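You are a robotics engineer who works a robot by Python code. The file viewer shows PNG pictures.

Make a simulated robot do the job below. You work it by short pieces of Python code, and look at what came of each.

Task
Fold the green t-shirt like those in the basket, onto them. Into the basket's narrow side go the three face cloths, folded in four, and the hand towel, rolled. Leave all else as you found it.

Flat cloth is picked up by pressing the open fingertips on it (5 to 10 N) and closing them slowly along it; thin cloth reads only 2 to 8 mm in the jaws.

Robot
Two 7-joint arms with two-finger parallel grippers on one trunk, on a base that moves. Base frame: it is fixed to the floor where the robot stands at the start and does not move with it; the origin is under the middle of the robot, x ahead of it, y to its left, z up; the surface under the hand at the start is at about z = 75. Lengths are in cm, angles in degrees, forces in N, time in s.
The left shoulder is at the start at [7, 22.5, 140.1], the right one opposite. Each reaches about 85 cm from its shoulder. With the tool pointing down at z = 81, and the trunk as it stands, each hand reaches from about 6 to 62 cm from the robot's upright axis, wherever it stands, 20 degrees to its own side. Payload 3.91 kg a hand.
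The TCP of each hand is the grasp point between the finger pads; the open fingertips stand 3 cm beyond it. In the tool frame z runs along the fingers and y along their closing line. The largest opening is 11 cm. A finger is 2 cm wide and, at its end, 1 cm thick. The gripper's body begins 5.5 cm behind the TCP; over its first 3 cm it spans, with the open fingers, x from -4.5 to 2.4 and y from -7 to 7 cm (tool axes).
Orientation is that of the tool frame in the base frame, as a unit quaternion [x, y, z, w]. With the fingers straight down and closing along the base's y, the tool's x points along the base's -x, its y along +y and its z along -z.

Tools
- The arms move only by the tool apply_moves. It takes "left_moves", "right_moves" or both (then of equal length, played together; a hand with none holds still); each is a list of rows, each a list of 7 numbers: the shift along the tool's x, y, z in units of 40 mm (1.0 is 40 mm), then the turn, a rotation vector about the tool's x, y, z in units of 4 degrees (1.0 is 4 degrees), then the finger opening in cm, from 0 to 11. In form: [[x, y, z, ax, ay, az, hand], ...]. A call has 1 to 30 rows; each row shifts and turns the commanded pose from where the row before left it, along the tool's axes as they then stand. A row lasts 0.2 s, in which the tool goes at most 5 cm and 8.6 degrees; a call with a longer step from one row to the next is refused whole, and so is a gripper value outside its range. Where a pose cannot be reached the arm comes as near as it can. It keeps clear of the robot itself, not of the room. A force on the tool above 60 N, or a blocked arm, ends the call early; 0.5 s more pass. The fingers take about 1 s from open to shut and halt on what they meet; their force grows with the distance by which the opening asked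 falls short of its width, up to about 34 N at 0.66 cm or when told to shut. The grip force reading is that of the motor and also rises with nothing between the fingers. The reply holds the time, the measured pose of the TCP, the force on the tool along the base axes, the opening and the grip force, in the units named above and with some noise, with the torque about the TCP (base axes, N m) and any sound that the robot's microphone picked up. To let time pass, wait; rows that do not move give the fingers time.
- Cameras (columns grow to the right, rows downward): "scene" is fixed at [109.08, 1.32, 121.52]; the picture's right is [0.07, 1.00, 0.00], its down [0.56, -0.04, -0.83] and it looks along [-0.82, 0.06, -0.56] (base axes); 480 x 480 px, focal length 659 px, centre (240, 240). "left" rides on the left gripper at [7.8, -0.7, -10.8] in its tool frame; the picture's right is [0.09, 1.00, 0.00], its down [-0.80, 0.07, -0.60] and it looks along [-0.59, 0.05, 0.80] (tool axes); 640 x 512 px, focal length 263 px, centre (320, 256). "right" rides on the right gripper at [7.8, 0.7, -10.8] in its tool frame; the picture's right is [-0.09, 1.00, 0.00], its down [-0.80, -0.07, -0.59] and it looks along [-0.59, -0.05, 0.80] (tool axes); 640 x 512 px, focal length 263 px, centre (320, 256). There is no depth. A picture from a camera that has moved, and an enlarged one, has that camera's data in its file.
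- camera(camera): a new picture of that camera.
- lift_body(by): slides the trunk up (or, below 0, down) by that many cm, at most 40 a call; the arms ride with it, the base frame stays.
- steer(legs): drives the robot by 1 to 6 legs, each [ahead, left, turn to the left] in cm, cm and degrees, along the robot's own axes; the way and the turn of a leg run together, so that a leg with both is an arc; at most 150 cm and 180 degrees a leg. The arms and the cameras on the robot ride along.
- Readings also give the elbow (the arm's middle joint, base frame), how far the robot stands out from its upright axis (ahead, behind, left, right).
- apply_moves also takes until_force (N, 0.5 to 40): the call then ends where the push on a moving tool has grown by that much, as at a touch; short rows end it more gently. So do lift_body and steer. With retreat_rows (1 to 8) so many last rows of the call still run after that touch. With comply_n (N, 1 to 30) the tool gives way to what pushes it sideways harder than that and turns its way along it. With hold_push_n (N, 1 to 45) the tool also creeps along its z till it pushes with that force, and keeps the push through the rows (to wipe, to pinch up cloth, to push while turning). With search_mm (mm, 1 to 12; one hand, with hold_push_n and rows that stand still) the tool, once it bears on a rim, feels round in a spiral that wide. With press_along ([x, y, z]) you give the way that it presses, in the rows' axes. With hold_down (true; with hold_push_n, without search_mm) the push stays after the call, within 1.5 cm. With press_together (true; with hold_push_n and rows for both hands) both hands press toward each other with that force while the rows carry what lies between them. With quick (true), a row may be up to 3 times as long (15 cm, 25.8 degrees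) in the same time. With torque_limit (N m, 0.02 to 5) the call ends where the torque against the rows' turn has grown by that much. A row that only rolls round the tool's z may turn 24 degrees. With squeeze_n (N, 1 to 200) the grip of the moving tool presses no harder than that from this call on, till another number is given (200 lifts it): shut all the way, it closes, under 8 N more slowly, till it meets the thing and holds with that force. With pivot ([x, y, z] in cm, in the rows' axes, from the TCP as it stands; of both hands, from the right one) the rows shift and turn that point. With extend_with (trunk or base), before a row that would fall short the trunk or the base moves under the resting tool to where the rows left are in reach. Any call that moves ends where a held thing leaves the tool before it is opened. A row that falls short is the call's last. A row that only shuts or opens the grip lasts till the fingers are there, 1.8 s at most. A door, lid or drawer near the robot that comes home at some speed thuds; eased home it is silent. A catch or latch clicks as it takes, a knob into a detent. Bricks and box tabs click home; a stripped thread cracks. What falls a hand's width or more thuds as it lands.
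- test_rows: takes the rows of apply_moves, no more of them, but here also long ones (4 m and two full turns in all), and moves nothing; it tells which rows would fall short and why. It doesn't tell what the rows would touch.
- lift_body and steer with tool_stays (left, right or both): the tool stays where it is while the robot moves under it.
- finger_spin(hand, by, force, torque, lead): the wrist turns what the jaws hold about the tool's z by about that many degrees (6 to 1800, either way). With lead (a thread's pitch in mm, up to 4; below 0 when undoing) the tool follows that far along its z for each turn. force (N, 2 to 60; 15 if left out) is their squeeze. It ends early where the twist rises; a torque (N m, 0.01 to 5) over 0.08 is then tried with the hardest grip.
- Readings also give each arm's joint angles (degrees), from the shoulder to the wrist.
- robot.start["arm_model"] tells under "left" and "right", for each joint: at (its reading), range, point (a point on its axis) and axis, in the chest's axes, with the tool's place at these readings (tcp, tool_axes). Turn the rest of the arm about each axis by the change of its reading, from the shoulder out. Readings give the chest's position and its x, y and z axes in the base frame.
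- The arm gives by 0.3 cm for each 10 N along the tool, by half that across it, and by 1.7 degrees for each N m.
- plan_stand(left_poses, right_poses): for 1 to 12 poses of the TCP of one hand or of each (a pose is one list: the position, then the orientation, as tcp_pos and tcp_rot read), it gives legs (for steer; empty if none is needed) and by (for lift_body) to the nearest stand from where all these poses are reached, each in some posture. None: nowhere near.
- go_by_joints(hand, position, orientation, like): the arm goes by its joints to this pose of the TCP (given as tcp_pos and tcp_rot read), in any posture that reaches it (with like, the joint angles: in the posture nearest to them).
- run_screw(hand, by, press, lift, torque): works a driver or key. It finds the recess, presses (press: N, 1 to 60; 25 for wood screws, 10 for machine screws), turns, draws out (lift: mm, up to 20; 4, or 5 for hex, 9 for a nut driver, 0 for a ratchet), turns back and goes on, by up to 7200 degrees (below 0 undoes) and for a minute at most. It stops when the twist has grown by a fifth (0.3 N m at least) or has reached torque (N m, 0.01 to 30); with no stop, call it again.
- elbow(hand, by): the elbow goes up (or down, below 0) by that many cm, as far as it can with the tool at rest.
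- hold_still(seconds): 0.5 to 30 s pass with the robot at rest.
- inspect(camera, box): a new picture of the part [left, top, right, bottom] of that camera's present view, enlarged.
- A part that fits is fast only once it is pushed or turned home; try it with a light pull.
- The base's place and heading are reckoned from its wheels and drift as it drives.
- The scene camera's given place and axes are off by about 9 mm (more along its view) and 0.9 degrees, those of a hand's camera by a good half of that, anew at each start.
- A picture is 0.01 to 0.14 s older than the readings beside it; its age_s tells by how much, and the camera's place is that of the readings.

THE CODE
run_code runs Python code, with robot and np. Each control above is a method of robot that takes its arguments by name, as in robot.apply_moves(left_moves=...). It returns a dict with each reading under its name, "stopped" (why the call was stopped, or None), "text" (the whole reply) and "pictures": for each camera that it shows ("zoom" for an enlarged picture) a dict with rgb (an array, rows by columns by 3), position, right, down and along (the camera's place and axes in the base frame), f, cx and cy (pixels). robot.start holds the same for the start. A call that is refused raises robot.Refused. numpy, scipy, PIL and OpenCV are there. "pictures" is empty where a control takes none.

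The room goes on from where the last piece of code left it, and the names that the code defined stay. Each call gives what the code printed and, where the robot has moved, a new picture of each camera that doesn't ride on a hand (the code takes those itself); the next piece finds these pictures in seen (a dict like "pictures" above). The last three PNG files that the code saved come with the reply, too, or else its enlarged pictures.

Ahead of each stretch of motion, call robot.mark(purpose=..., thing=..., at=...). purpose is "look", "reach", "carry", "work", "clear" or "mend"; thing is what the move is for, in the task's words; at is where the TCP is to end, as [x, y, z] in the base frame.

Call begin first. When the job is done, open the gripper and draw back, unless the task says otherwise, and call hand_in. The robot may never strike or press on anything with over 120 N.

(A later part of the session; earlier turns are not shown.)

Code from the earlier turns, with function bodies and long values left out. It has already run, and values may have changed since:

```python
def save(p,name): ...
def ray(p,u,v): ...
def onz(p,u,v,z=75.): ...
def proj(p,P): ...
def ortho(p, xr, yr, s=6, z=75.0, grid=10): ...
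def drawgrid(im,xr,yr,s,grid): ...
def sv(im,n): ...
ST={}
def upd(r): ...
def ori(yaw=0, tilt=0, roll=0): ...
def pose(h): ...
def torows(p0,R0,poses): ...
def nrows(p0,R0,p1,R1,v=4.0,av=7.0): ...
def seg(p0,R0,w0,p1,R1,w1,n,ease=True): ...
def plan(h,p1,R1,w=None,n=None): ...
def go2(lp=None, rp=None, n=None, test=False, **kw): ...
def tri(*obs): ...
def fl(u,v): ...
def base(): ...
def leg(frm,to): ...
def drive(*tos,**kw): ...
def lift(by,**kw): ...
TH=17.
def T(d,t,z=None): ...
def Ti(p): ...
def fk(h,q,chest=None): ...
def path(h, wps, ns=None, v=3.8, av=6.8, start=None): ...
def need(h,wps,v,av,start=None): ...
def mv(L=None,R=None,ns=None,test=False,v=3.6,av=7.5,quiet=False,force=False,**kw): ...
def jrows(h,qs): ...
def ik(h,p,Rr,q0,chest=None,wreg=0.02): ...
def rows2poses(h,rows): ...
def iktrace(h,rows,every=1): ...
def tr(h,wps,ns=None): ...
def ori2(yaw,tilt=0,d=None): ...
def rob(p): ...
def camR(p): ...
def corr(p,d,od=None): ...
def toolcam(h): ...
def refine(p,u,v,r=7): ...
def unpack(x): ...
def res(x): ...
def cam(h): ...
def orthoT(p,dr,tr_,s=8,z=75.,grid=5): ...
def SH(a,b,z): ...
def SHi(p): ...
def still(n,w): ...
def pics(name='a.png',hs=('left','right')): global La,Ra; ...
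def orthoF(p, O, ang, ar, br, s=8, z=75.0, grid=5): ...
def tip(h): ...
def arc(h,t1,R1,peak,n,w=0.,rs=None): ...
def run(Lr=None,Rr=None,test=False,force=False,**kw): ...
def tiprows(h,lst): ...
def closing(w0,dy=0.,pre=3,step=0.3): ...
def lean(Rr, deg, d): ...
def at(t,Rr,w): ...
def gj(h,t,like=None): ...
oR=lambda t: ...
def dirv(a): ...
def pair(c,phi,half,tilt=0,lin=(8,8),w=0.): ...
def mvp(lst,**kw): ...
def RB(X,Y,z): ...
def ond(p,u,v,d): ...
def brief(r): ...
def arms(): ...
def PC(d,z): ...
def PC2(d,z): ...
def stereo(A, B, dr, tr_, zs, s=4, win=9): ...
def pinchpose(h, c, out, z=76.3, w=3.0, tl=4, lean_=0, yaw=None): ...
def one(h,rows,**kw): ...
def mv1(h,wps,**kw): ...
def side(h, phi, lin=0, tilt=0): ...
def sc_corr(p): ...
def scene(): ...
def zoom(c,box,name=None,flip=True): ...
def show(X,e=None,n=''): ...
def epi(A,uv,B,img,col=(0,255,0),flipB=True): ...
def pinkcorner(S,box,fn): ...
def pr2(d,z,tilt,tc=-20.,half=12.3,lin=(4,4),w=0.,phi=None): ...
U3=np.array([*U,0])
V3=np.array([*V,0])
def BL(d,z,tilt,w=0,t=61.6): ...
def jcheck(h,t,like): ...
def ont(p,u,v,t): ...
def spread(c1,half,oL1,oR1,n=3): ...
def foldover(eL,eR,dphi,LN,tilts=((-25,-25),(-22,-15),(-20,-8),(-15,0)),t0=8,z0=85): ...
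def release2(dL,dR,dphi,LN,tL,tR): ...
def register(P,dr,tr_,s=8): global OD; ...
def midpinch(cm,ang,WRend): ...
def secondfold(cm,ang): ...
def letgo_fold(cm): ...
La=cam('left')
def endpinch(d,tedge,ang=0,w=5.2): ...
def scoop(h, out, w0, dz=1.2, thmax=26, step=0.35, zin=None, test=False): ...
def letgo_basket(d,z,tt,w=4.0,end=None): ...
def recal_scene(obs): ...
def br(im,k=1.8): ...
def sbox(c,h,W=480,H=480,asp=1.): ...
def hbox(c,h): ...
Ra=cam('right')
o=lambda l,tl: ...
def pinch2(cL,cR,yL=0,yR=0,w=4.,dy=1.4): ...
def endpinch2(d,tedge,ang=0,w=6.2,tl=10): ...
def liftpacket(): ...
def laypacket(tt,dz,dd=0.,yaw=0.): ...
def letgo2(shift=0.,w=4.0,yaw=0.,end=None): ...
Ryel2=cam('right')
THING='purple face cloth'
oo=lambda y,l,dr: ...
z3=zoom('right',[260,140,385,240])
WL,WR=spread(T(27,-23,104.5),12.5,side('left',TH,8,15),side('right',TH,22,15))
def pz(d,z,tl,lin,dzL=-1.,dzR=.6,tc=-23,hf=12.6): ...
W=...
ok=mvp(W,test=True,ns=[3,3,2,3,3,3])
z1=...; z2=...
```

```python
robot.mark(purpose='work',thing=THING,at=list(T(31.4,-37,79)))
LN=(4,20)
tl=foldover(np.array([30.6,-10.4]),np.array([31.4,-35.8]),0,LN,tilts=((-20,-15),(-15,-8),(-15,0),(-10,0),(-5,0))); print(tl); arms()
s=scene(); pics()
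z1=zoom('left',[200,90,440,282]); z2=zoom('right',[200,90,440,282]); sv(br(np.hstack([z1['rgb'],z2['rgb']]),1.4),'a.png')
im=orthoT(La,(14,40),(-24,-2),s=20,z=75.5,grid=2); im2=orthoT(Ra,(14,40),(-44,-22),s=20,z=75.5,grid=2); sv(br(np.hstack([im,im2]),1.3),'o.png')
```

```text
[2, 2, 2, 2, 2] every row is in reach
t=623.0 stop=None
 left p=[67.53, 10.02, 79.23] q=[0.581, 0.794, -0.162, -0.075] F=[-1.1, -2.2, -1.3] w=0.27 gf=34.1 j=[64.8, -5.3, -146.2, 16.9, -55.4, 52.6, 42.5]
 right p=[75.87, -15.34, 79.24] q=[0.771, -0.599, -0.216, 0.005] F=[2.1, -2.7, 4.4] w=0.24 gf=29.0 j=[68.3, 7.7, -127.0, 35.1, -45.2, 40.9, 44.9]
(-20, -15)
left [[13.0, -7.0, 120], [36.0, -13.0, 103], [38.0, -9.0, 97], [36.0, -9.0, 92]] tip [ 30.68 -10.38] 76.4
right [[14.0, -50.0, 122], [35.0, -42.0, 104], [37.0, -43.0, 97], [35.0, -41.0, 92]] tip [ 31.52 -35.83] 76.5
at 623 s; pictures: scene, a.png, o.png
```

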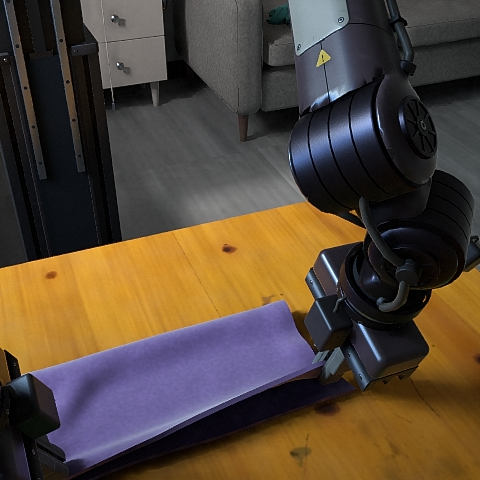

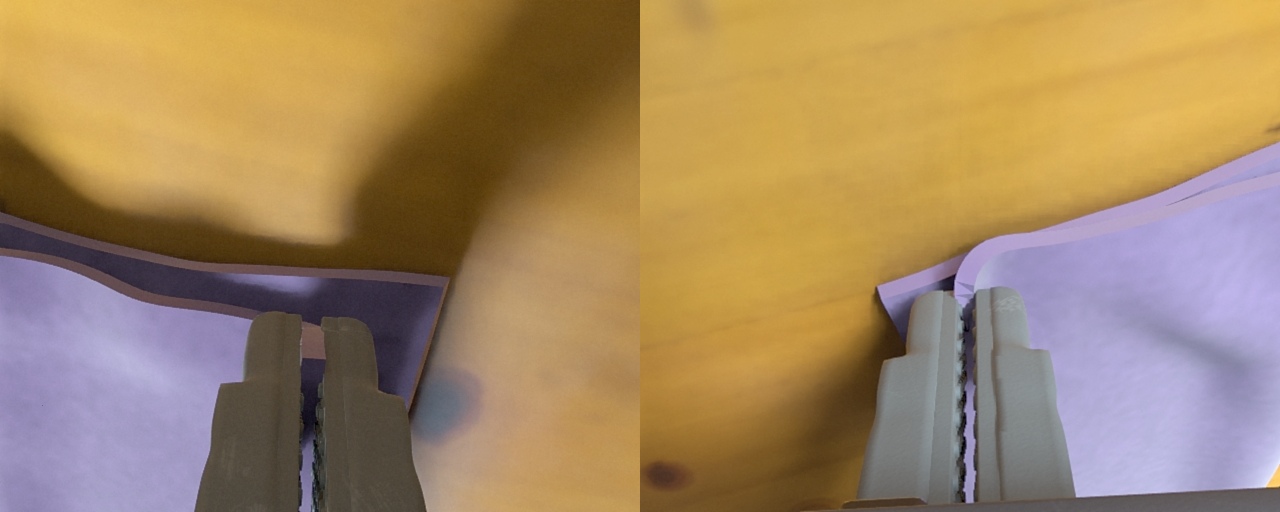

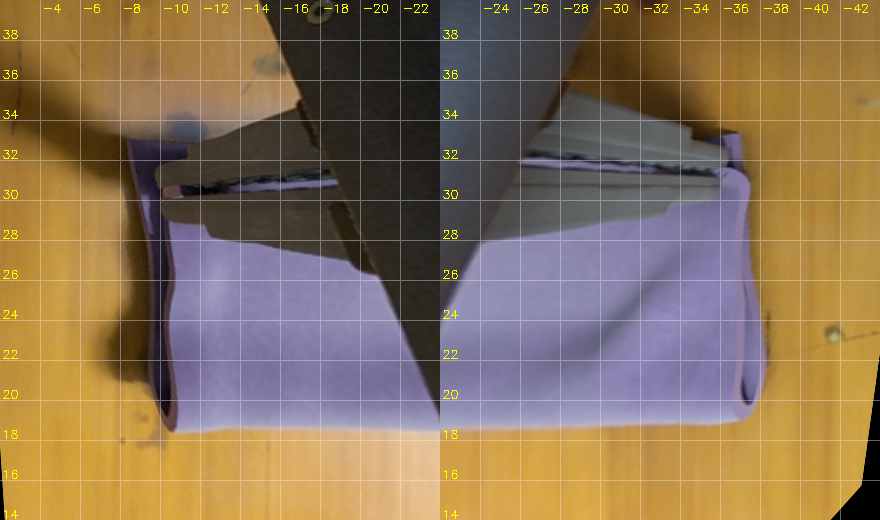

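```python
robot.mark(purpose='clear',thing=THING,at=list(T(32,-39,88)))
r=release2(U3*.6+V3*.8,U3*.5+V3*.5,0,LN,-20,-15); arms()
s=scene(); pics()
im=orthoT(La,(14,40),(-24,-2),s=20,z=75.6,grid=2); im2=orthoT(Ra,(14,40),(-44,-22),s=20,z=75.6,grid=2); sv(br(np.hstack([im,im2]),1.3),'o.png')
sv(br(orthoT(s,(14,40),(-44,-2),s=20,z=75.6,grid=2),1.5),'z.png')
```

```text
t=626.1 stop=None
 left p=[67.23, 12.53, 88.01] q=[0.594, 0.803, -0.019, 0.027] F=[-2.5, 1.6, -0.2] w=2.97 gf=0.1 j=[75.1, 32.2, -104.1, 74.4, -62.6, -3.8, 42.2]
 right p=[76.97, -17.01, 87.91] q=[0.801, -0.595, -0.057, -0.043] F=[1.4, -0.9, 0.8] w=3.04 gf=0.0 j=[83.7, 25.0, -120.1, 74.3, -50.2, 7.5, 52.4]
left [[13.0, 11.0, 127], [32.0, -6.0, 115], [32.0, -6.0, 107], [32.0, -7.0, 102]] tip [32.16 -7.87] 85.0
right [[15.0, -59.0, 130], [32.0, -42.0, 114], [32.0, -42.0, 107], [32.0, -41.0, 101]] tip [ 32.84 -38.34] 84.9
at 626 s; pictures: scene, a.png, o.png, z.png
```

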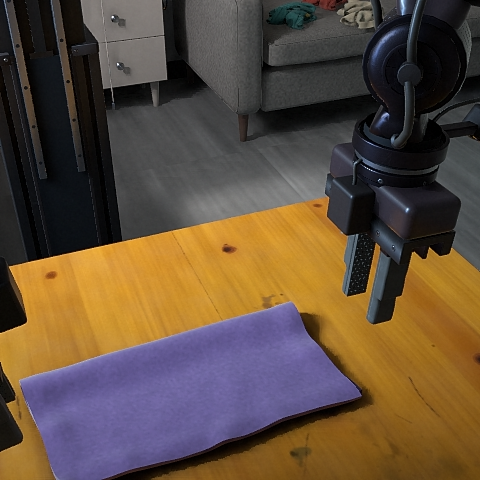

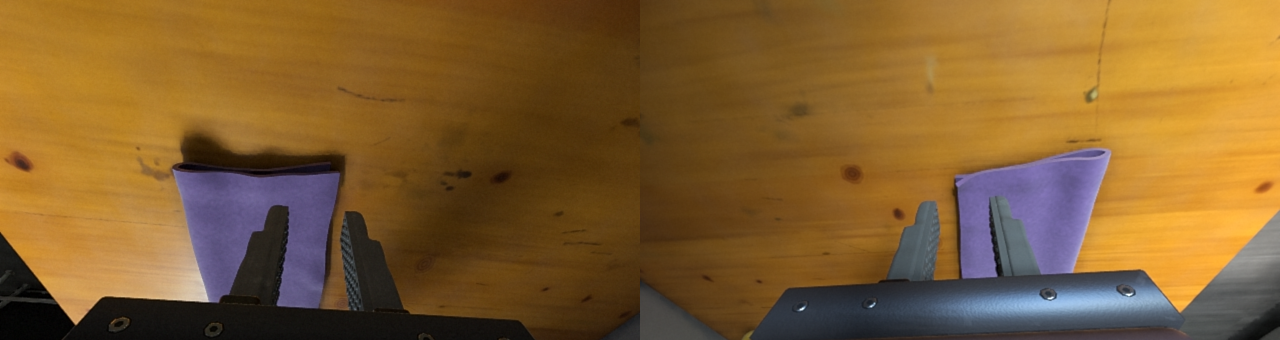

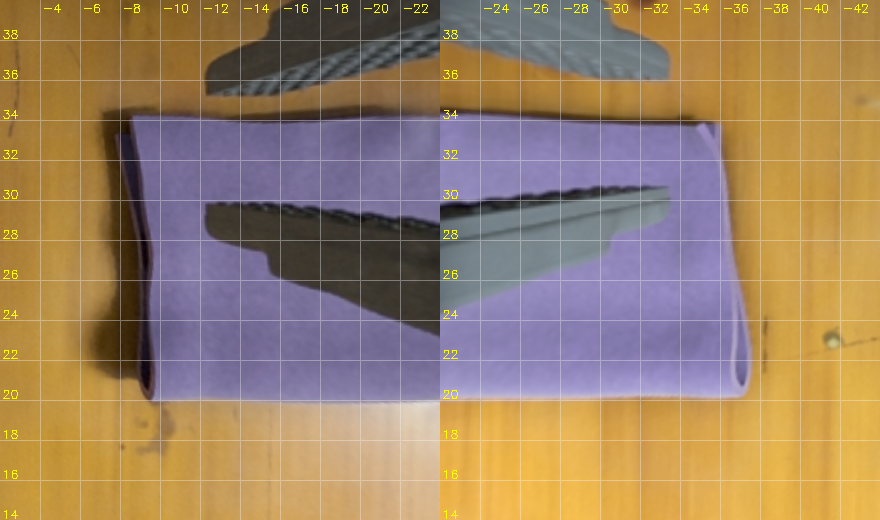

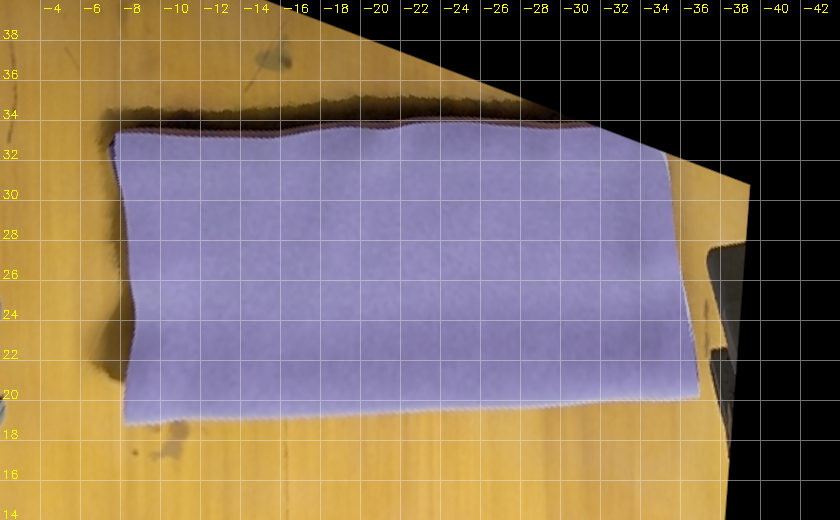

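```python
cm=(27.0,-24.0)
WRend=[at(T(31,-44,88),ori2(TH+60,8,TH),4),at(T(28,-51,92),ori2(TH+25,18,TH),5),at(RB(46,-30,94),ori(TH-5,25),6)]
WL=[at(T(cm[0]+2,cm[1]+7,85),ori(-30,5),6),at(T(*cm,81.5),ori(TH+1,0),7),at(T(*cm,76.6),ori(TH+1,0),7)]
if mv(WL,WRend,test=True):
    midpinch(cm,1,WRend); arms()
```

```text
[6, 7, 5] every row is in reach
t=630.9 stop=None
 left p=[67.1, -4.57, 79.62] q=[-0.156, 0.988, 0.002, 0.001] F=[-1.1, 0.0, 0.7] w=7.0 gf=0.1 j=[56.1, 6.0, -90.6, 54.3, -65.2, -24.5, 134.0]
 right p=[74.07, -35.04, 96.74] q=[-0.106, 0.97, 0.021, 0.216] F=[0.6, 2.6, 0.0] w=5.84 gf=0.1 j=[85.2, 72.8, -112.3, 119.3, -47.5, -32.3, 130.6]
t=632.5 stop=None
 left p=[67.05, -4.61, 78.67] q=[-0.156, 0.988, 0.001, 0.002] F=[-0.3, -1.1, 5.7] w=7.0 gf=0.1 j=[55.3, 5.2, -91.1, 52.1, -63.7, -24.2, 132.5]
 right p=[74.0, -35.08, 96.77] q=[-0.106, 0.97, 0.021, 0.216] F=[0.9, 2.6, -0.3] w=5.84 gf=0.1 j=[85.2, 72.8, -112.2, 119.3, -47.5, -32.3, 130.7]
left [[12.0, -2.0, 117], [29.0, -22.0, 105], [27.0, -24.0, 98], [27.0, -24.0, 92]] tip [ 26.99 -24.01] 75.7
right [[-3.0, -76.0, 132], [16.0, -57.0, 121], [16.0, -54.0, 114], [19.0, -55.0, 109]] tip [ 25.98 -55.3 ] 94.1
at 633 s; pictures: scene, a.png
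```

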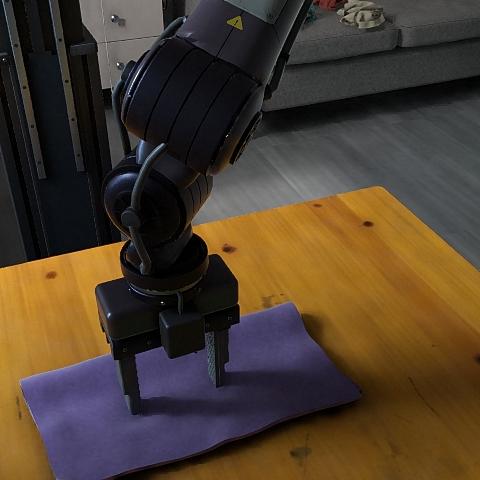

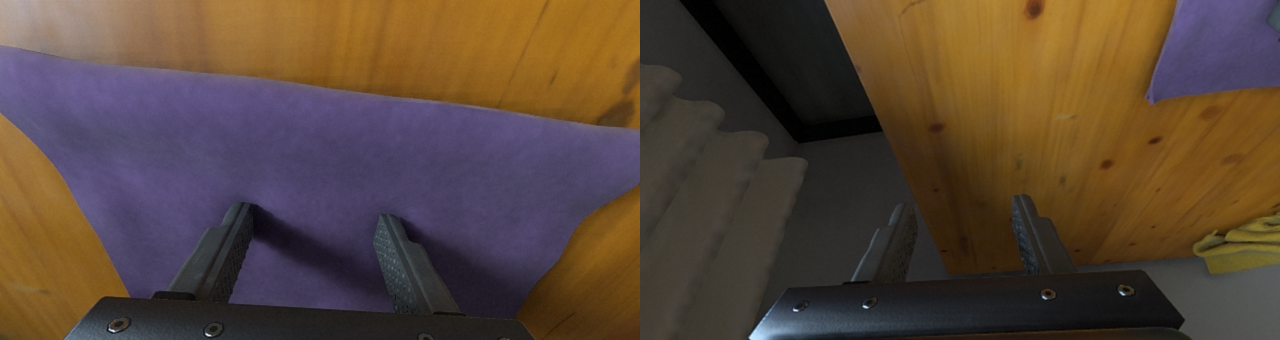

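```python
secondfold(cm,1); s=scene(); c=proj(s,T(27,-15,76))[0]; z=zoom('scene',sbox(c,110)); sv(br(z['rgb'],1.6),'y.png')
if ST['left_gripper_width']>.8:
    letgo_fold(cm); arms(); s=scene(); pics(hs=('left',))
    z=zoom('scene',sbox(c,110)); sv(br(z['rgb'],1.6),'z.png')
    im=orthoT(La,(14,40),(-28,-2),s=20,z=76.2,grid=2); im2=orthoT(s,(14,40),(-28,-2),s=20,z=76.0,grid=2); sv(br(np.hstack([im,im2]),1.4),'o.png')
```

```text
t=639.9 stop=None
 left p=[67.14, -4.7, 78.73] q=[-0.156, 0.988, 0.0, 0.003] F=[-1.3, 0.0, 7.9] w=1.16 gf=22.8 j=[55.2, 5.3, -90.6, 52.2, -63.6, -24.5, 132.3]
 right p=[74.0, -35.09, 96.79] q=[-0.106, 0.97, 0.021, 0.216] F=[0.6, 2.5, 0.1] w=5.84 gf=0.0 j=[85.2, 72.8, -112.2, 119.4, -47.6, -32.3, 130.7]
t=642.8 stop=None
 left p=[67.83, -7.07, 91.05] q=[-0.146, 0.971, -0.189, 0.023] F=[-1.1, 0.8, -0.7] w=0.99 gf=34.1 j=[57.2, 23.0, -77.4, 81.0, -65.5, -14.7, 136.4]
 right p=[74.01, -35.04, 96.79] q=[-0.106, 0.97, 0.021, 0.216] F=[1.6, 2.2, -0.9] w=5.84 gf=0.0 j=[85.3, 73.0, -112.2, 119.5, -47.7, -32.2, 130.7]
t=646.7 stop=None
 left p=[62.5, 10.53, 79.22] q=[-0.14, 0.929, -0.338, 0.053] F=[-0.2, 2.5, 1.1] w=0.98 gf=33.9 j=[43.2, 40.3, -77.0, 62.2, -47.4, 18.8, 101.3]
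 right p=[74.0, -35.02, 96.79] q=[-0.106, 0.97, 0.02, 0.216] F=[2.5, 2.2, 0.0] w=5.84 gf=0.0 j=[85.2, 72.9, -112.2, 119.4, -47.6, -32.2, 130.6]
t=649.6 stop=None
 left p=[65.73, -0.08, 87.08] q=[-0.147, 0.989, 0.027, -0.003] F=[-1.9, 0.6, -0.2] w=5.47 gf=0.2 j=[62.7, 16.8, -88.2, 72.6, -77.8, -24.9, 143.4]
 right p=[74.06, -35.19, 96.72] q=[-0.105, 0.97, 0.021, 0.216] F=[1.9, 1.5, -0.1] w=5.84 gf=0.1 j=[85.3, 73.0, -112.2, 119.6, -47.8, -32.3, 130.8]
left [[13.0, 4.0, 121], [29.0, -19.0, 113], [27.0, -20.0, 106], [27.0, -20.0, 101]] tip [ 27.04 -19.13] 84.1
right [[-3.0, -76.0, 132], [16.0, -58.0, 121], [16.0, -55.0, 114], [19.0, -55.0, 109]] tip [ 26.   -55.42] 94.0
at 650 s; pictures: scene, a.png, z.png, o.png
```

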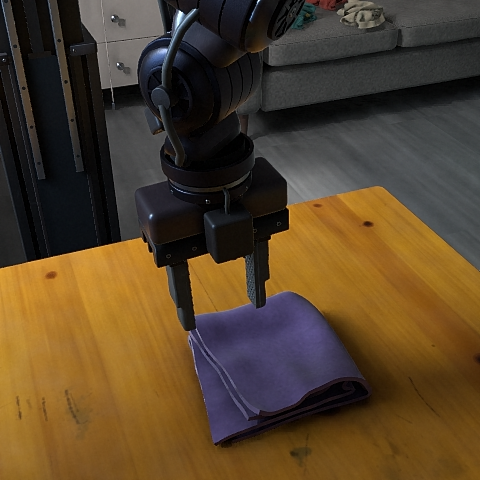

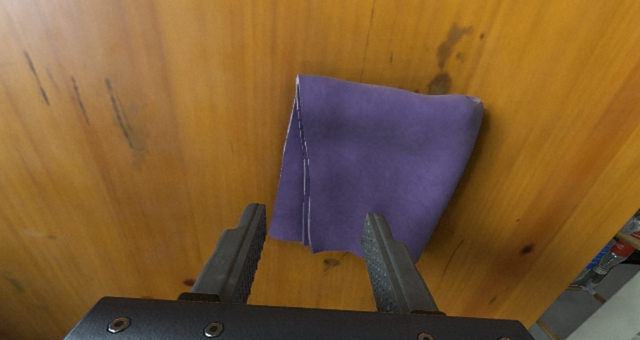

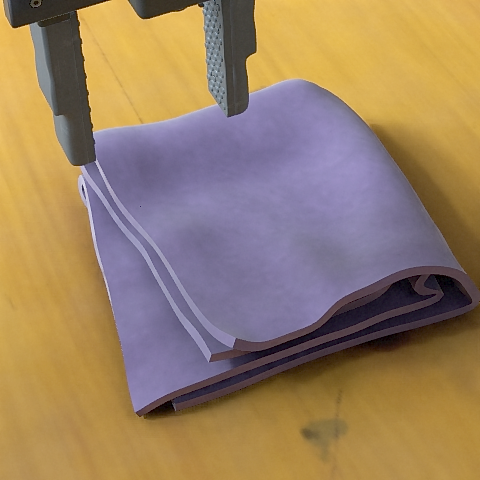

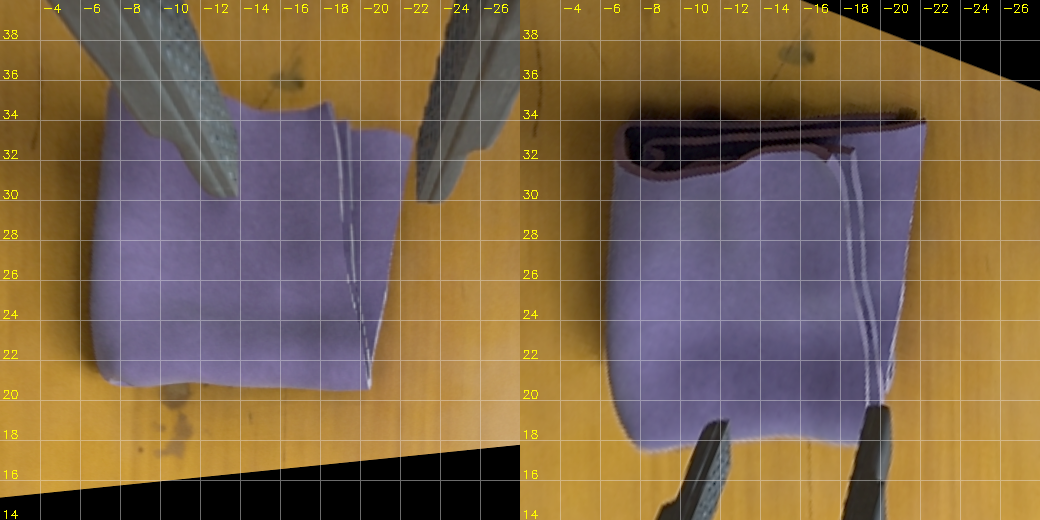

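```python
endpinch2(27.0,-21.5,ang=0,w=6.2)
```

```text
t=650.9 stop=None
 left p=[65.76, -0.34, 79.64] q=[-0.146, 0.985, 0.085, -0.013] F=[-2.2, 0.3, 0.6] w=6.17 gf=0.1 j=[58.0, 5.7, -94.1, 52.9, -71.5, -27.7, 136.7]
 right p=[74.03, -35.1, 96.77] q=[-0.105, 0.97, 0.021, 0.216] F=[0.0, 1.2, -0.8] w=5.84 gf=0.0 j=[85.3, 72.9, -112.2, 119.5, -47.8, -32.3, 130.8]
t=652.5 stop=None
 left p=[65.68, -0.16, 78.76] q=[-0.146, 0.985, 0.085, -0.012] F=[-1.0, -1.3, 3.7] w=6.17 gf=0.0 j=[57.2, 5.2, -94.6, 51.2, -70.0, -27.6, 135.4]
 right p=[74.02, -35.09, 96.77] q=[-0.106, 0.97, 0.021, 0.216] F=[0.2, 1.0, -0.7] w=5.84 gf=0.0 j=[85.3, 72.9, -112.2, 119.5, -47.8, -32.3, 130.8]
75.80426224584798
t=656.7 stop=None
 left p=[65.37, 1.35, 78.57] q=[-0.141, 0.964, 0.222, -0.034] F=[-2.0, -2.9, 7.7] w=1.43 gf=27.3 j=[56.2, -10.5, -99.3, 27.5, -77.2, -32.7, 134.2]
 right p=[74.0, -35.11, 96.78] q=[-0.106, 0.97, 0.021, 0.216] F=[1.4, 1.7, -1.7] w=5.84 gf=0.1 j=[85.3, 72.8, -112.1, 119.4, -47.9, -32.3, 130.9]
[ 27.11 -16.51] 75.87275595553096
at 657 s; pictures: scene, a.png, z.png
```

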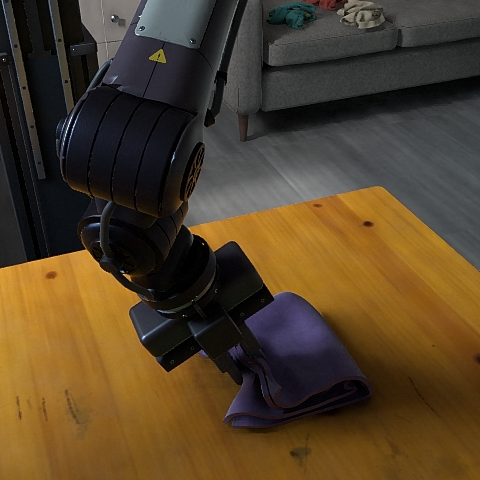

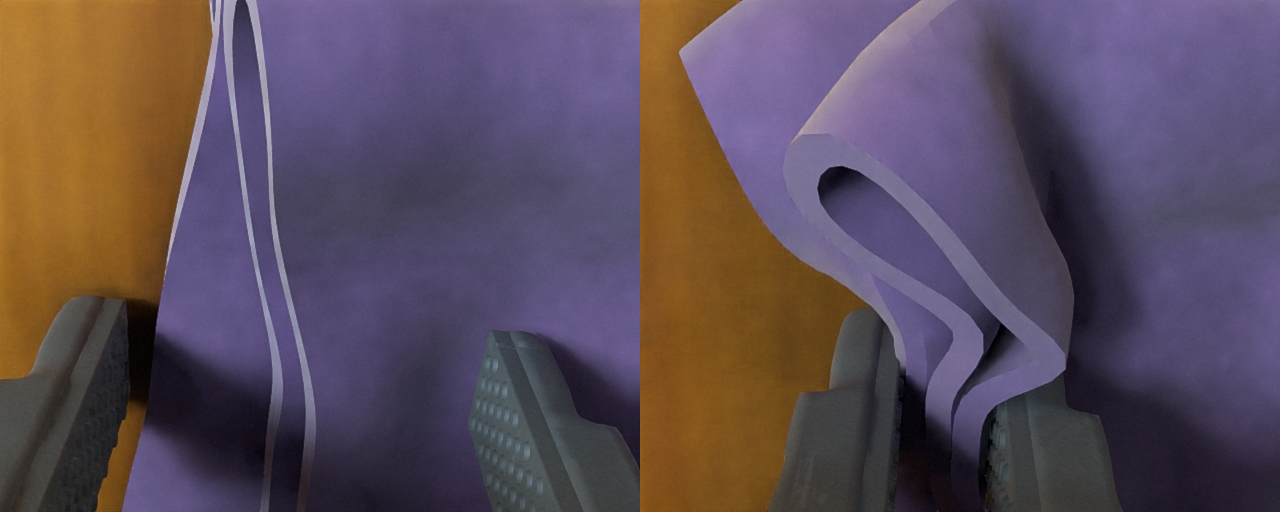

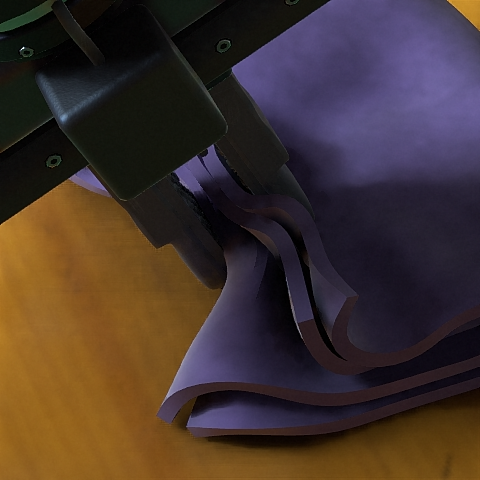

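```python
z=liftpacket(); sv(br(z['rgb'],1.8),'z.png')
```

```text
t=661.2 stop=None
 left p=[63.02, 9.42, 95.57] q=[0.586, 0.799, 0.106, 0.079] F=[-0.2, 0.6, -1.3] w=1.13 gf=34.2 j=[94.0, 38.9, -120.0, 107.7, -56.5, -19.2, 66.0]
 right p=[74.01, -35.04, 96.78] q=[-0.106, 0.97, 0.021, 0.216] F=[1.7, 2.6, -0.8] w=5.84 gf=0.0 j=[85.3, 73.0, -112.2, 119.4, -47.6, -32.2, 130.6]
left [[11.0, 15.0, 135], [22.0, -8.0, 121], [22.0, -9.0, 114], [23.0, -9.0, 109]] tip [28.01 -9.42] 92.7
right [[-3.0, -76.0, 132], [16.0, -57.0, 121], [16.0, -54.0, 114], [19.0, -55.0, 109]] tip [ 26.   -55.26] 94.1
at 662 s; pictures: scene, a.png, z.png
```

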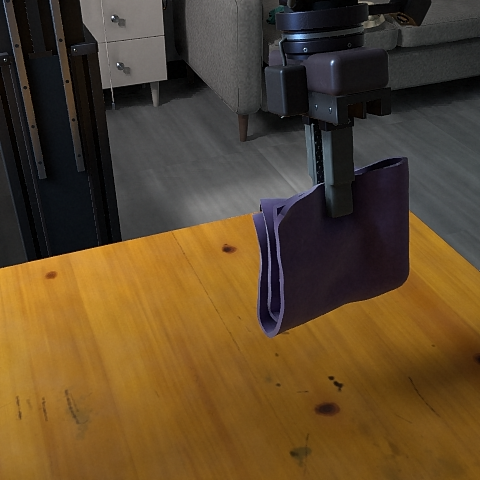

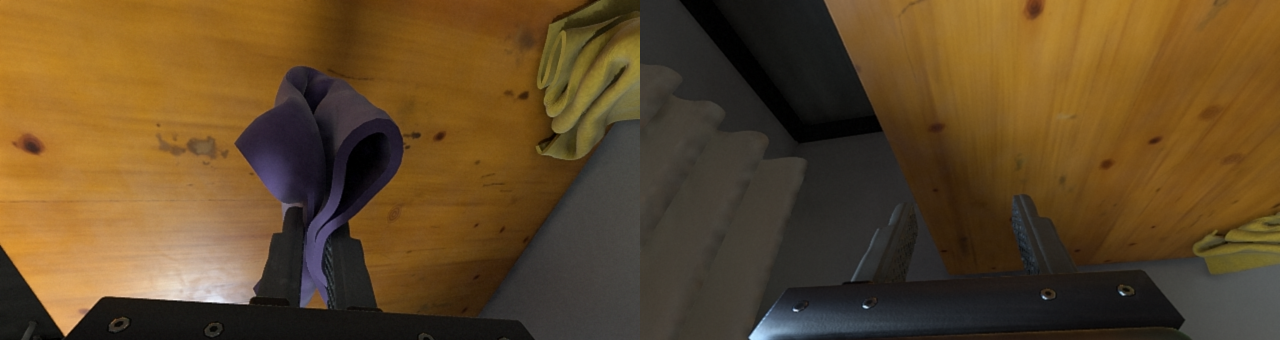

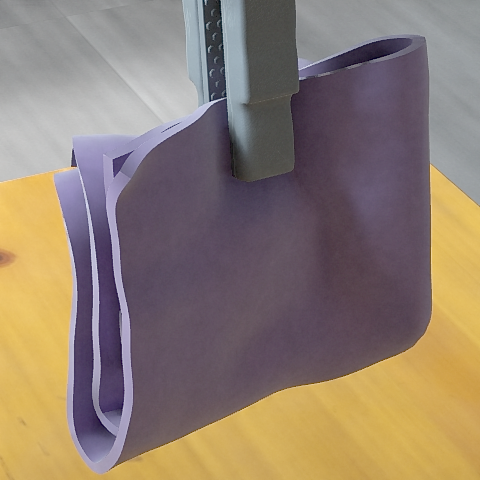

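```python
robot.mark(purpose='carry',thing=THING,at=list(T(58,59,95)))
r=drive([*T(-23,-2),TH],[*T(-22,33),TH],[*T(10,42),TH]); print(Ti(base())); arms(); pics()
im=orthoT(La,(38,82),(40,78),s=12,z=69.5,grid=5); im2=orthoT(La,(38,82),(40,78),s=12,z=63.2,grid=5); sv(br(np.hstack([im,im2]),1.4),'o.png')
```

```text
t=668.4 stop=None
 left p=[69.93, 84.77, 95.68] q=[0.583, 0.802, 0.107, 0.078] F=[-0.3, 1.3, -0.6] w=1.13 gf=34.3 j=[94.0, 38.9, -120.0, 107.9, -56.5, -19.2, 65.9]
 right p=[81.46, 40.44, 96.85] q=[-0.11, 0.97, 0.024, 0.216] F=[2.8, -0.1, -0.1] w=5.84 gf=0.0 j=[85.3, 73.1, -112.2, 119.5, -47.5, -32.0, 130.6]
 base [29.65, 55.25, 17.7] out [51.0, 26.0, 48.0, 58.0]
[ 8.71 44.17]
left [[40.0, 84.0, 135], [51.0, 61.0, 122], [50.0, 60.0, 114], [52.0, 60.0, 109]] tip [56.65 60.63] 92.8
right [[27.0, -6.0, 132], [45.0, 12.0, 121], [46.0, 15.0, 114], [48.0, 15.0, 109]] tip [55.19 14.76] 94.1
at 669 s; pictures: scene, a.png, o.png
```

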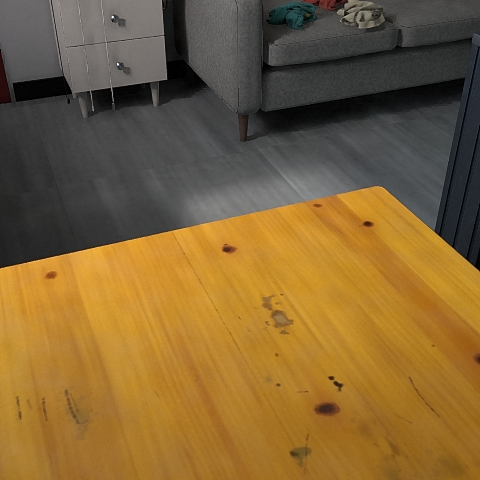

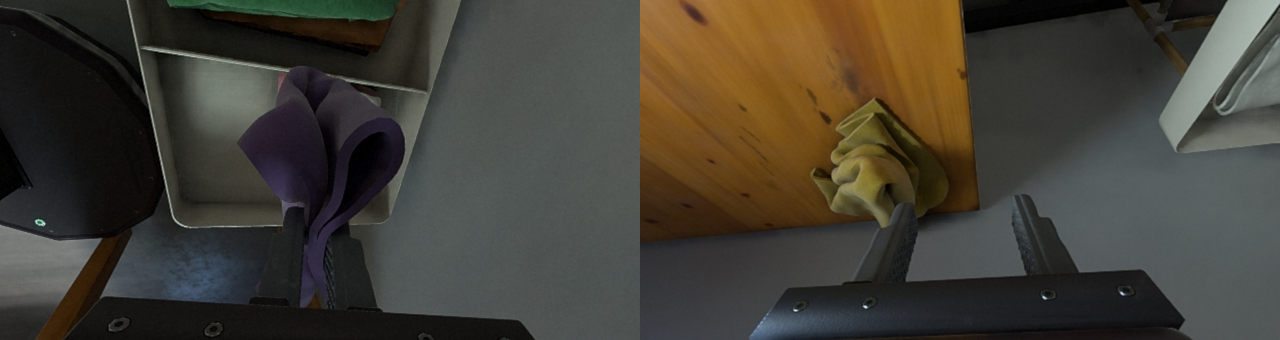

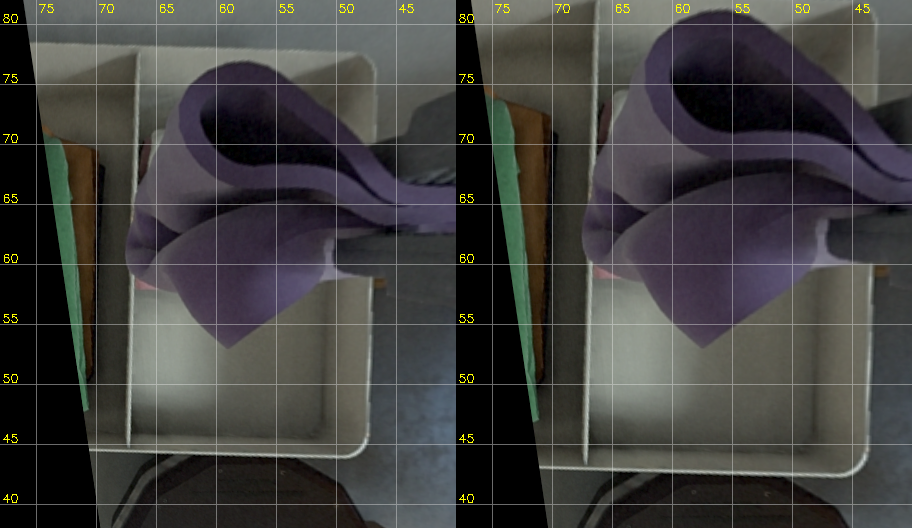

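```python
BX=lambda t,z,l,w=0,d=51.5:at(T(d,t,z),lean(ori(TH-1),l,TH+89),w)
robot.mark(purpose='carry',thing=THING,at=list(T(51.5,55.5,68)))
W=[at(T(54,61,86),lean(ori(TH-45),10,TH+45),0),BX(62.3,77.5,10)]
WP=[BX(63.2,73.8,10),BX(62.5,72.2,11),BX(60.1,70.6,13),BX(57.9,68.3,15),BX(56.8,66.3,15),BX(56.4,65,15)]
print(mv1('left',W+WP,test=True,ns=[6,7,2,1,2,2,2,2]))
r=mv1('left',W,ns=[6,7]); arms(); pics(hs=('left',))
im=orthoT(La,(38,70),(44,72),s=16,z=69.5,grid=2); im2=orthoT(La,(38,70),(44,72),s=16,z=63.4,grid=2); sv(br(np.hstack([im,im2]),1.4),'o.png')
```

```text
[6, 7, 2, 1, 2, 2, 2, 2] every row is in reach
True
t=671.6 stop=None
 left p=[65.51, 84.69, 80.35] q=[-0.14, 0.986, 0.086, -0.012] F=[-0.8, -0.9, -0.4] w=1.12 gf=34.0 j=[66.3, 26.9, -110.1, 79.9, -64.0, -21.9, 143.3]
 right p=[81.62, 40.52, 96.78] q=[-0.111, 0.97, 0.024, 0.215] F=[3.0, 0.4, -0.2] w=5.84 gf=0.1 j=[85.2, 73.0, -112.2, 119.3, -47.4, -32.0, 130.5]
left [[41.0, 79.0, 122], [53.0, 59.0, 106], [51.0, 59.0, 99], [51.0, 59.0, 94]] tip [51.62 62.36] 77.4
right [[27.0, -6.0, 132], [45.0, 12.0, 121], [46.0, 15.0, 114], [48.0, 15.0, 109]] tip [55.36 14.8 ] 94.1
at 672 s; pictures: scene, a.png, o.png
```

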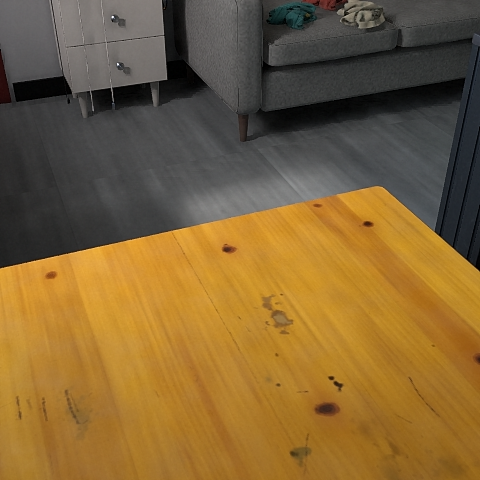

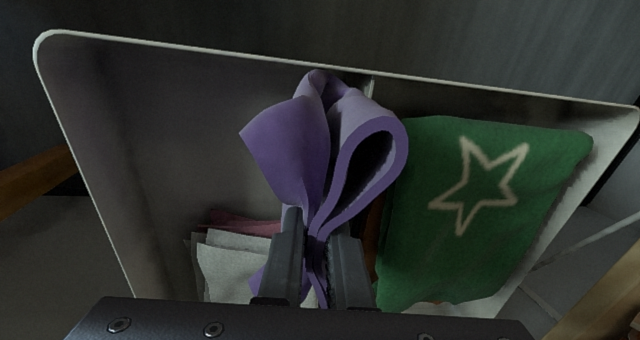

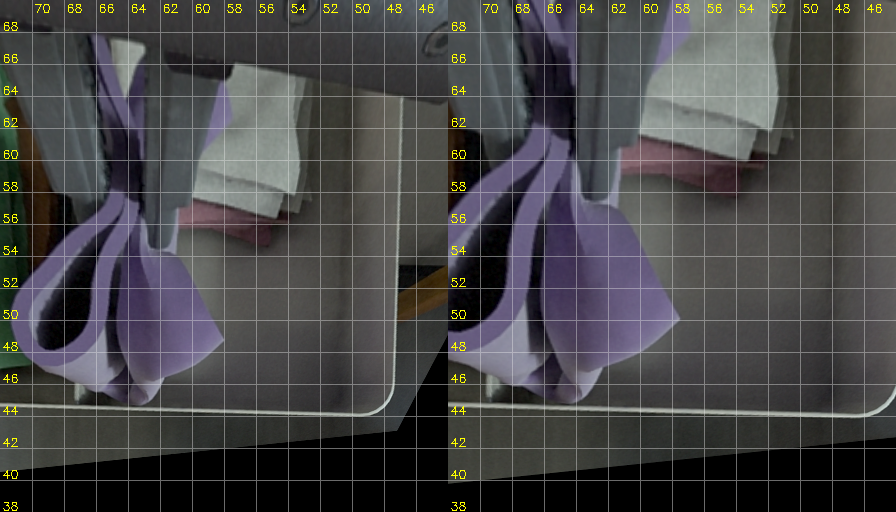

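```python
dd=51.9
WP=[BX(63.2,73.8,10,0,dd),BX(62.5,72.2,11,0,dd),BX(60.1,70.6,13,0,dd),BX(57.9,68.3,15,0,dd),BX(56.8,66.3,15,0,dd),BX(56.4,65.1,15,0,dd)]
r=mv1('left',WP,ns=[2,1,2,2,2,2]); arms(); pics(hs=('left',))
im=orthoT(La,(40,64),(44,72),s=18,z=64,grid=2); sv(br(im,1.5),'o.png')
```

```text
t=674.5 stop=None
 left p=[67.59, 78.77, 68.02] q=[-0.137, 0.982, 0.128, -0.018] F=[-1.1, 1.3, 1.5] w=1.12 gf=33.7 j=[49.7, -2.0, -114.5, 33.6, -54.9, -17.7, 132.4]
 right p=[81.63, 40.48, 96.77] q=[-0.11, 0.97, 0.024, 0.216] F=[3.0, 0.3, 0.0] w=5.84 gf=0.1 j=[85.1, 72.8, -112.2, 119.3, -47.4, -32.1, 130.6]
left [[38.0, 64.0, 114], [53.0, 50.0, 94], [51.0, 51.0, 87], [51.0, 52.0, 81]] tip [51.88 56.34] 65.1
right [[27.0, -6.0, 132], [45.0, 12.0, 121], [46.0, 15.0, 114], [48.0, 15.0, 109]] tip [55.37 14.75] 94.1
at 675 s; pictures: scene, a.png, o.png
```

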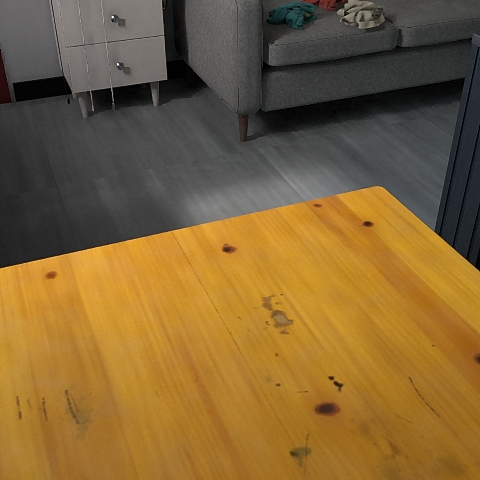

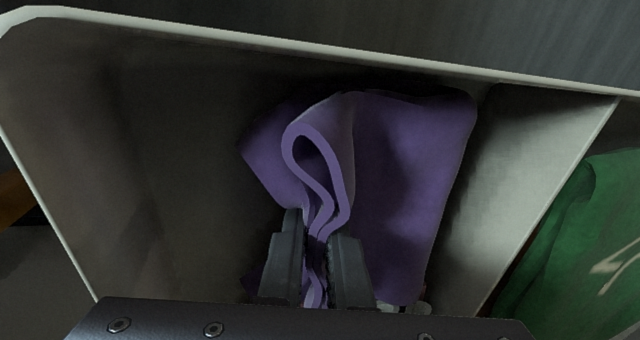

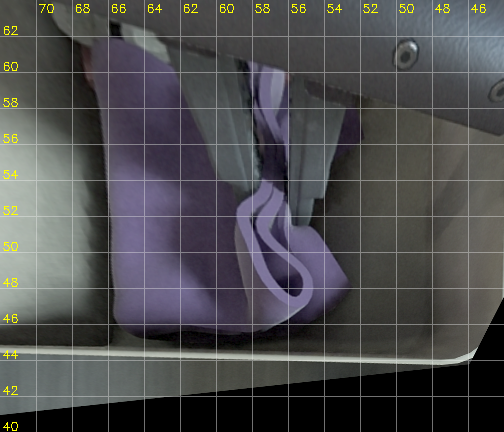

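```python
robot.mark(purpose='clear',thing=THING,at=list(T(55,58,92)))
dd=51.4
W=[BX(56.4,65.1,15,0,dd),BX(56.2,65.3,15,3.8,dd),BX(55.8,65.5,15,3.8,dd),BX(54.2,66.8,15,3.8,dd),BX(52.8,69.6,15,3.8,dd),BX(52.5,74,13,4,dd),at(T(53,55,84),lean(ori(TH-30),10,TH+55),4.5),at(T(56,58,90),side('left',TH,0,15),5)]
r=mv1('left',W,ns=[2,2,2,2,2,2,5,9]); arms(); pics()
im=orthoT(La,(42,82),(45,75),s=14,z=64.5,grid=5); sv(br(im,1.4),'o.png')
c=proj(La,T(55,58,64.5))[0]; z=zoom('left',hbox(c,90)); sv(br(z['rgb'][::-1,::-1],1.6),'z.png')
```

```text
t=680.2 stop=None
 left p=[70.14, 82.02, 92.92] q=[0.592, 0.796, 0.105, 0.074] F=[-1.2, 0.2, -0.4] w=4.91 gf=0.1 j=[89.2, 33.6, -119.2, 104.6, -55.8, -21.9, 67.0]
 right p=[81.61, 40.53, 96.78] q=[-0.11, 0.97, 0.023, 0.215] F=[3.0, 0.9, 0.7] w=5.84 gf=0.0 j=[85.2, 73.0, -112.2, 119.3, -47.5, -32.0, 130.5]
left [[42.0, 82.0, 133], [51.0, 59.0, 119], [50.0, 58.0, 111], [51.0, 58.0, 106]] tip [56.02 57.94] 90.0
right [[27.0, -6.0, 132], [45.0, 12.0, 121], [46.0, 15.0, 114], [48.0, 15.0, 109]] tip [55.36 14.8 ] 94.1
at 680 s; pictures: scene, a.png, o.png, z.png
```

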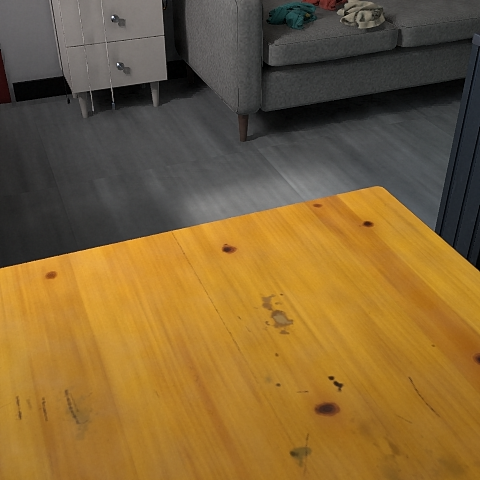

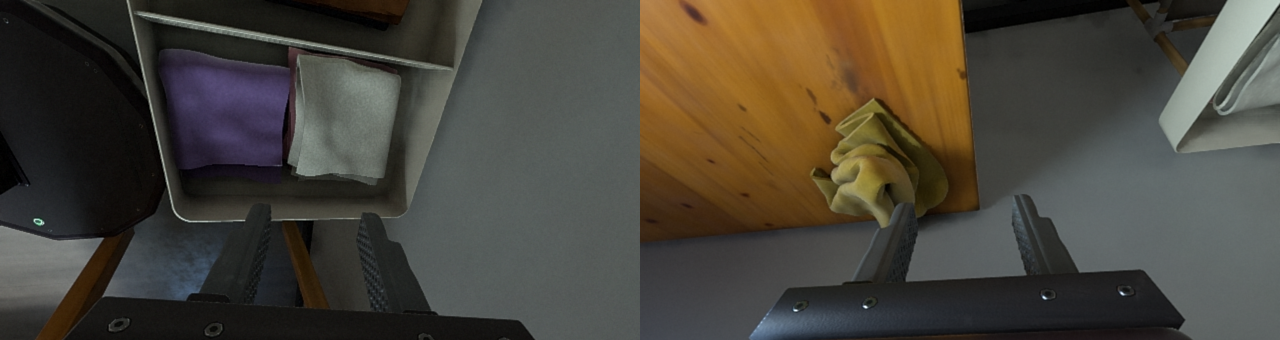

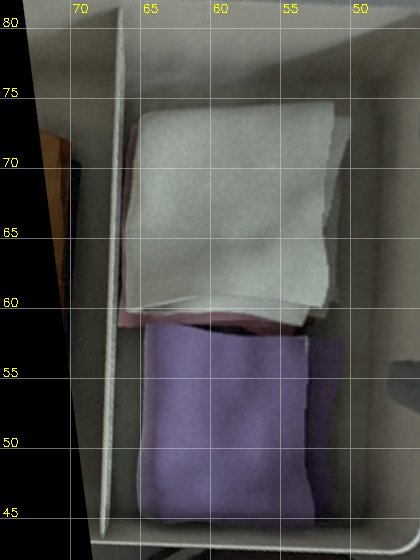

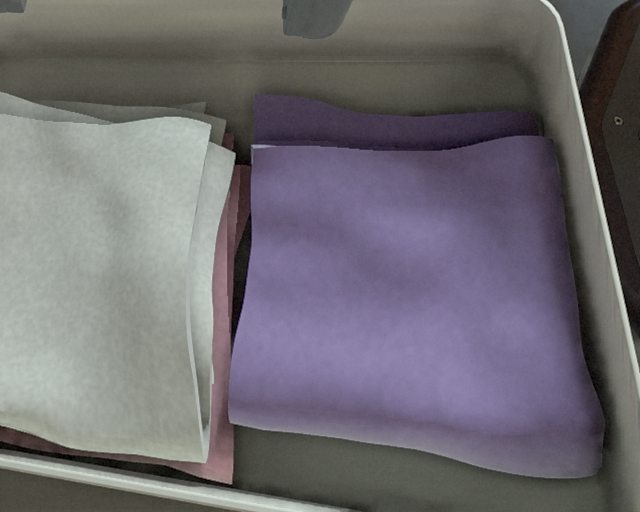

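```python
THING='hand towel'
Ry=cam('right'); z=zoom('right',[150,85,350,245]); sv(br(z['rgb'][::-1,::-1],1.4),'z.png'); Ryz=z
sv(br(orthoT(Ry,(50,84),(-14,20),s=16,z=75.3,grid=2),1.4),'o.png')
sv(br(Ryel2['rgb'][:300,:400],1.4),'y.png')
```

```text
at 680 s; pictures: z.png, o.png, y.png
```

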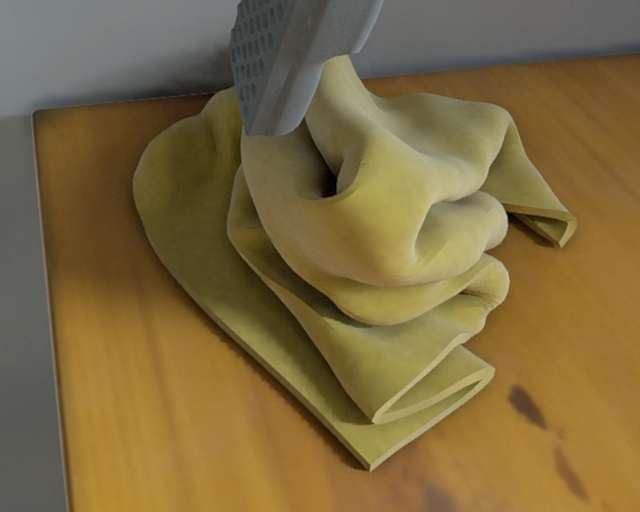

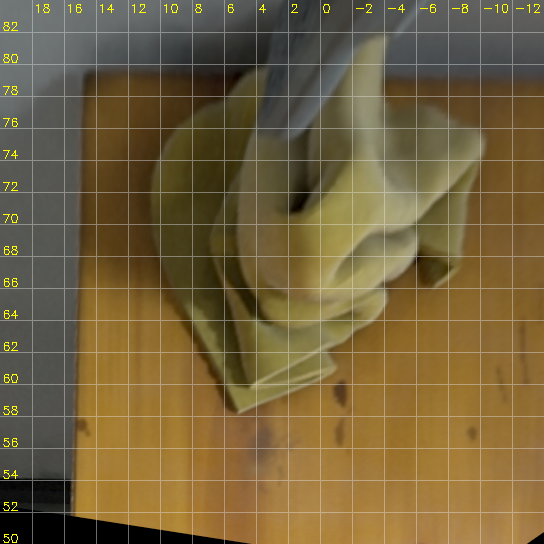

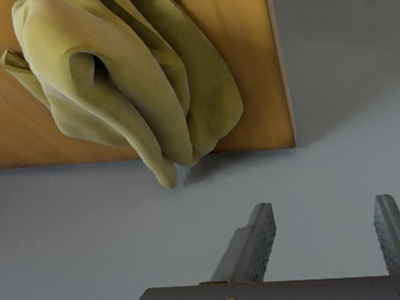

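```python
for h in('left','right'): print(h,[j['range'] for j in (robot.start['arm_model'][h]['joints'] if 'joints' in robot.start['arm_model'][h] else [v for v in robot.start['arm_model'][h].values() if isinstance(v,dict)])])
robot.mark(purpose='reach',thing=THING,at=list(T(58,5,79)))
W=[at(T(54,9,88),ori2(TH+30,14,TH),4.5),at(T(55.5,6.3,81),side('right',TH-22,3,6),3.4)]
if mv1('right',W,test=True):
    mv1('right',W); arms(); Ra=cam('right')
    c=proj(Ra,T(60,4,76))[0]; Rz=zoom('right',hbox(c,80)); sv(br(Rz['rgb'][::-1,::-1],1.4),'z.png')
    sv(br(orthoT(Ra,(50,72),(-6,16),s=24,z=75.4,grid=2),1.4),'o.png')
```

```text
left []
right []
[5, 6] every row is in reach
t=682.9 stop=None
 left p=[70.17, 81.98, 92.93] q=[0.59, 0.797, 0.106, 0.074] F=[-1.5, 0.1, -0.7] w=4.91 gf=0.0 j=[89.2, 33.6, -119.1, 104.7, -55.9, -21.9, 67.3]
 right p=[85.25, 32.54, 83.95] q=[-0.677, 0.733, -0.019, 0.055] F=[1.5, 0.0, 2.6] w=3.44 gf=0.0 j=[78.1, 59.7, -121.2, 84.8, -41.6, -4.9, 47.6]
left [[42.0, 82.0, 133], [51.0, 59.0, 119], [50.0, 58.0, 111], [52.0, 58.0, 106]] tip [56.04 57.9 ] 90.0
right [[33.0, -3.0, 129], [52.0, 5.0, 110], [53.0, 6.0, 103], [53.0, 6.0, 97]] tip [55.59  6.23] 81.0
at 683 s; pictures: scene, z.png, o.png
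```

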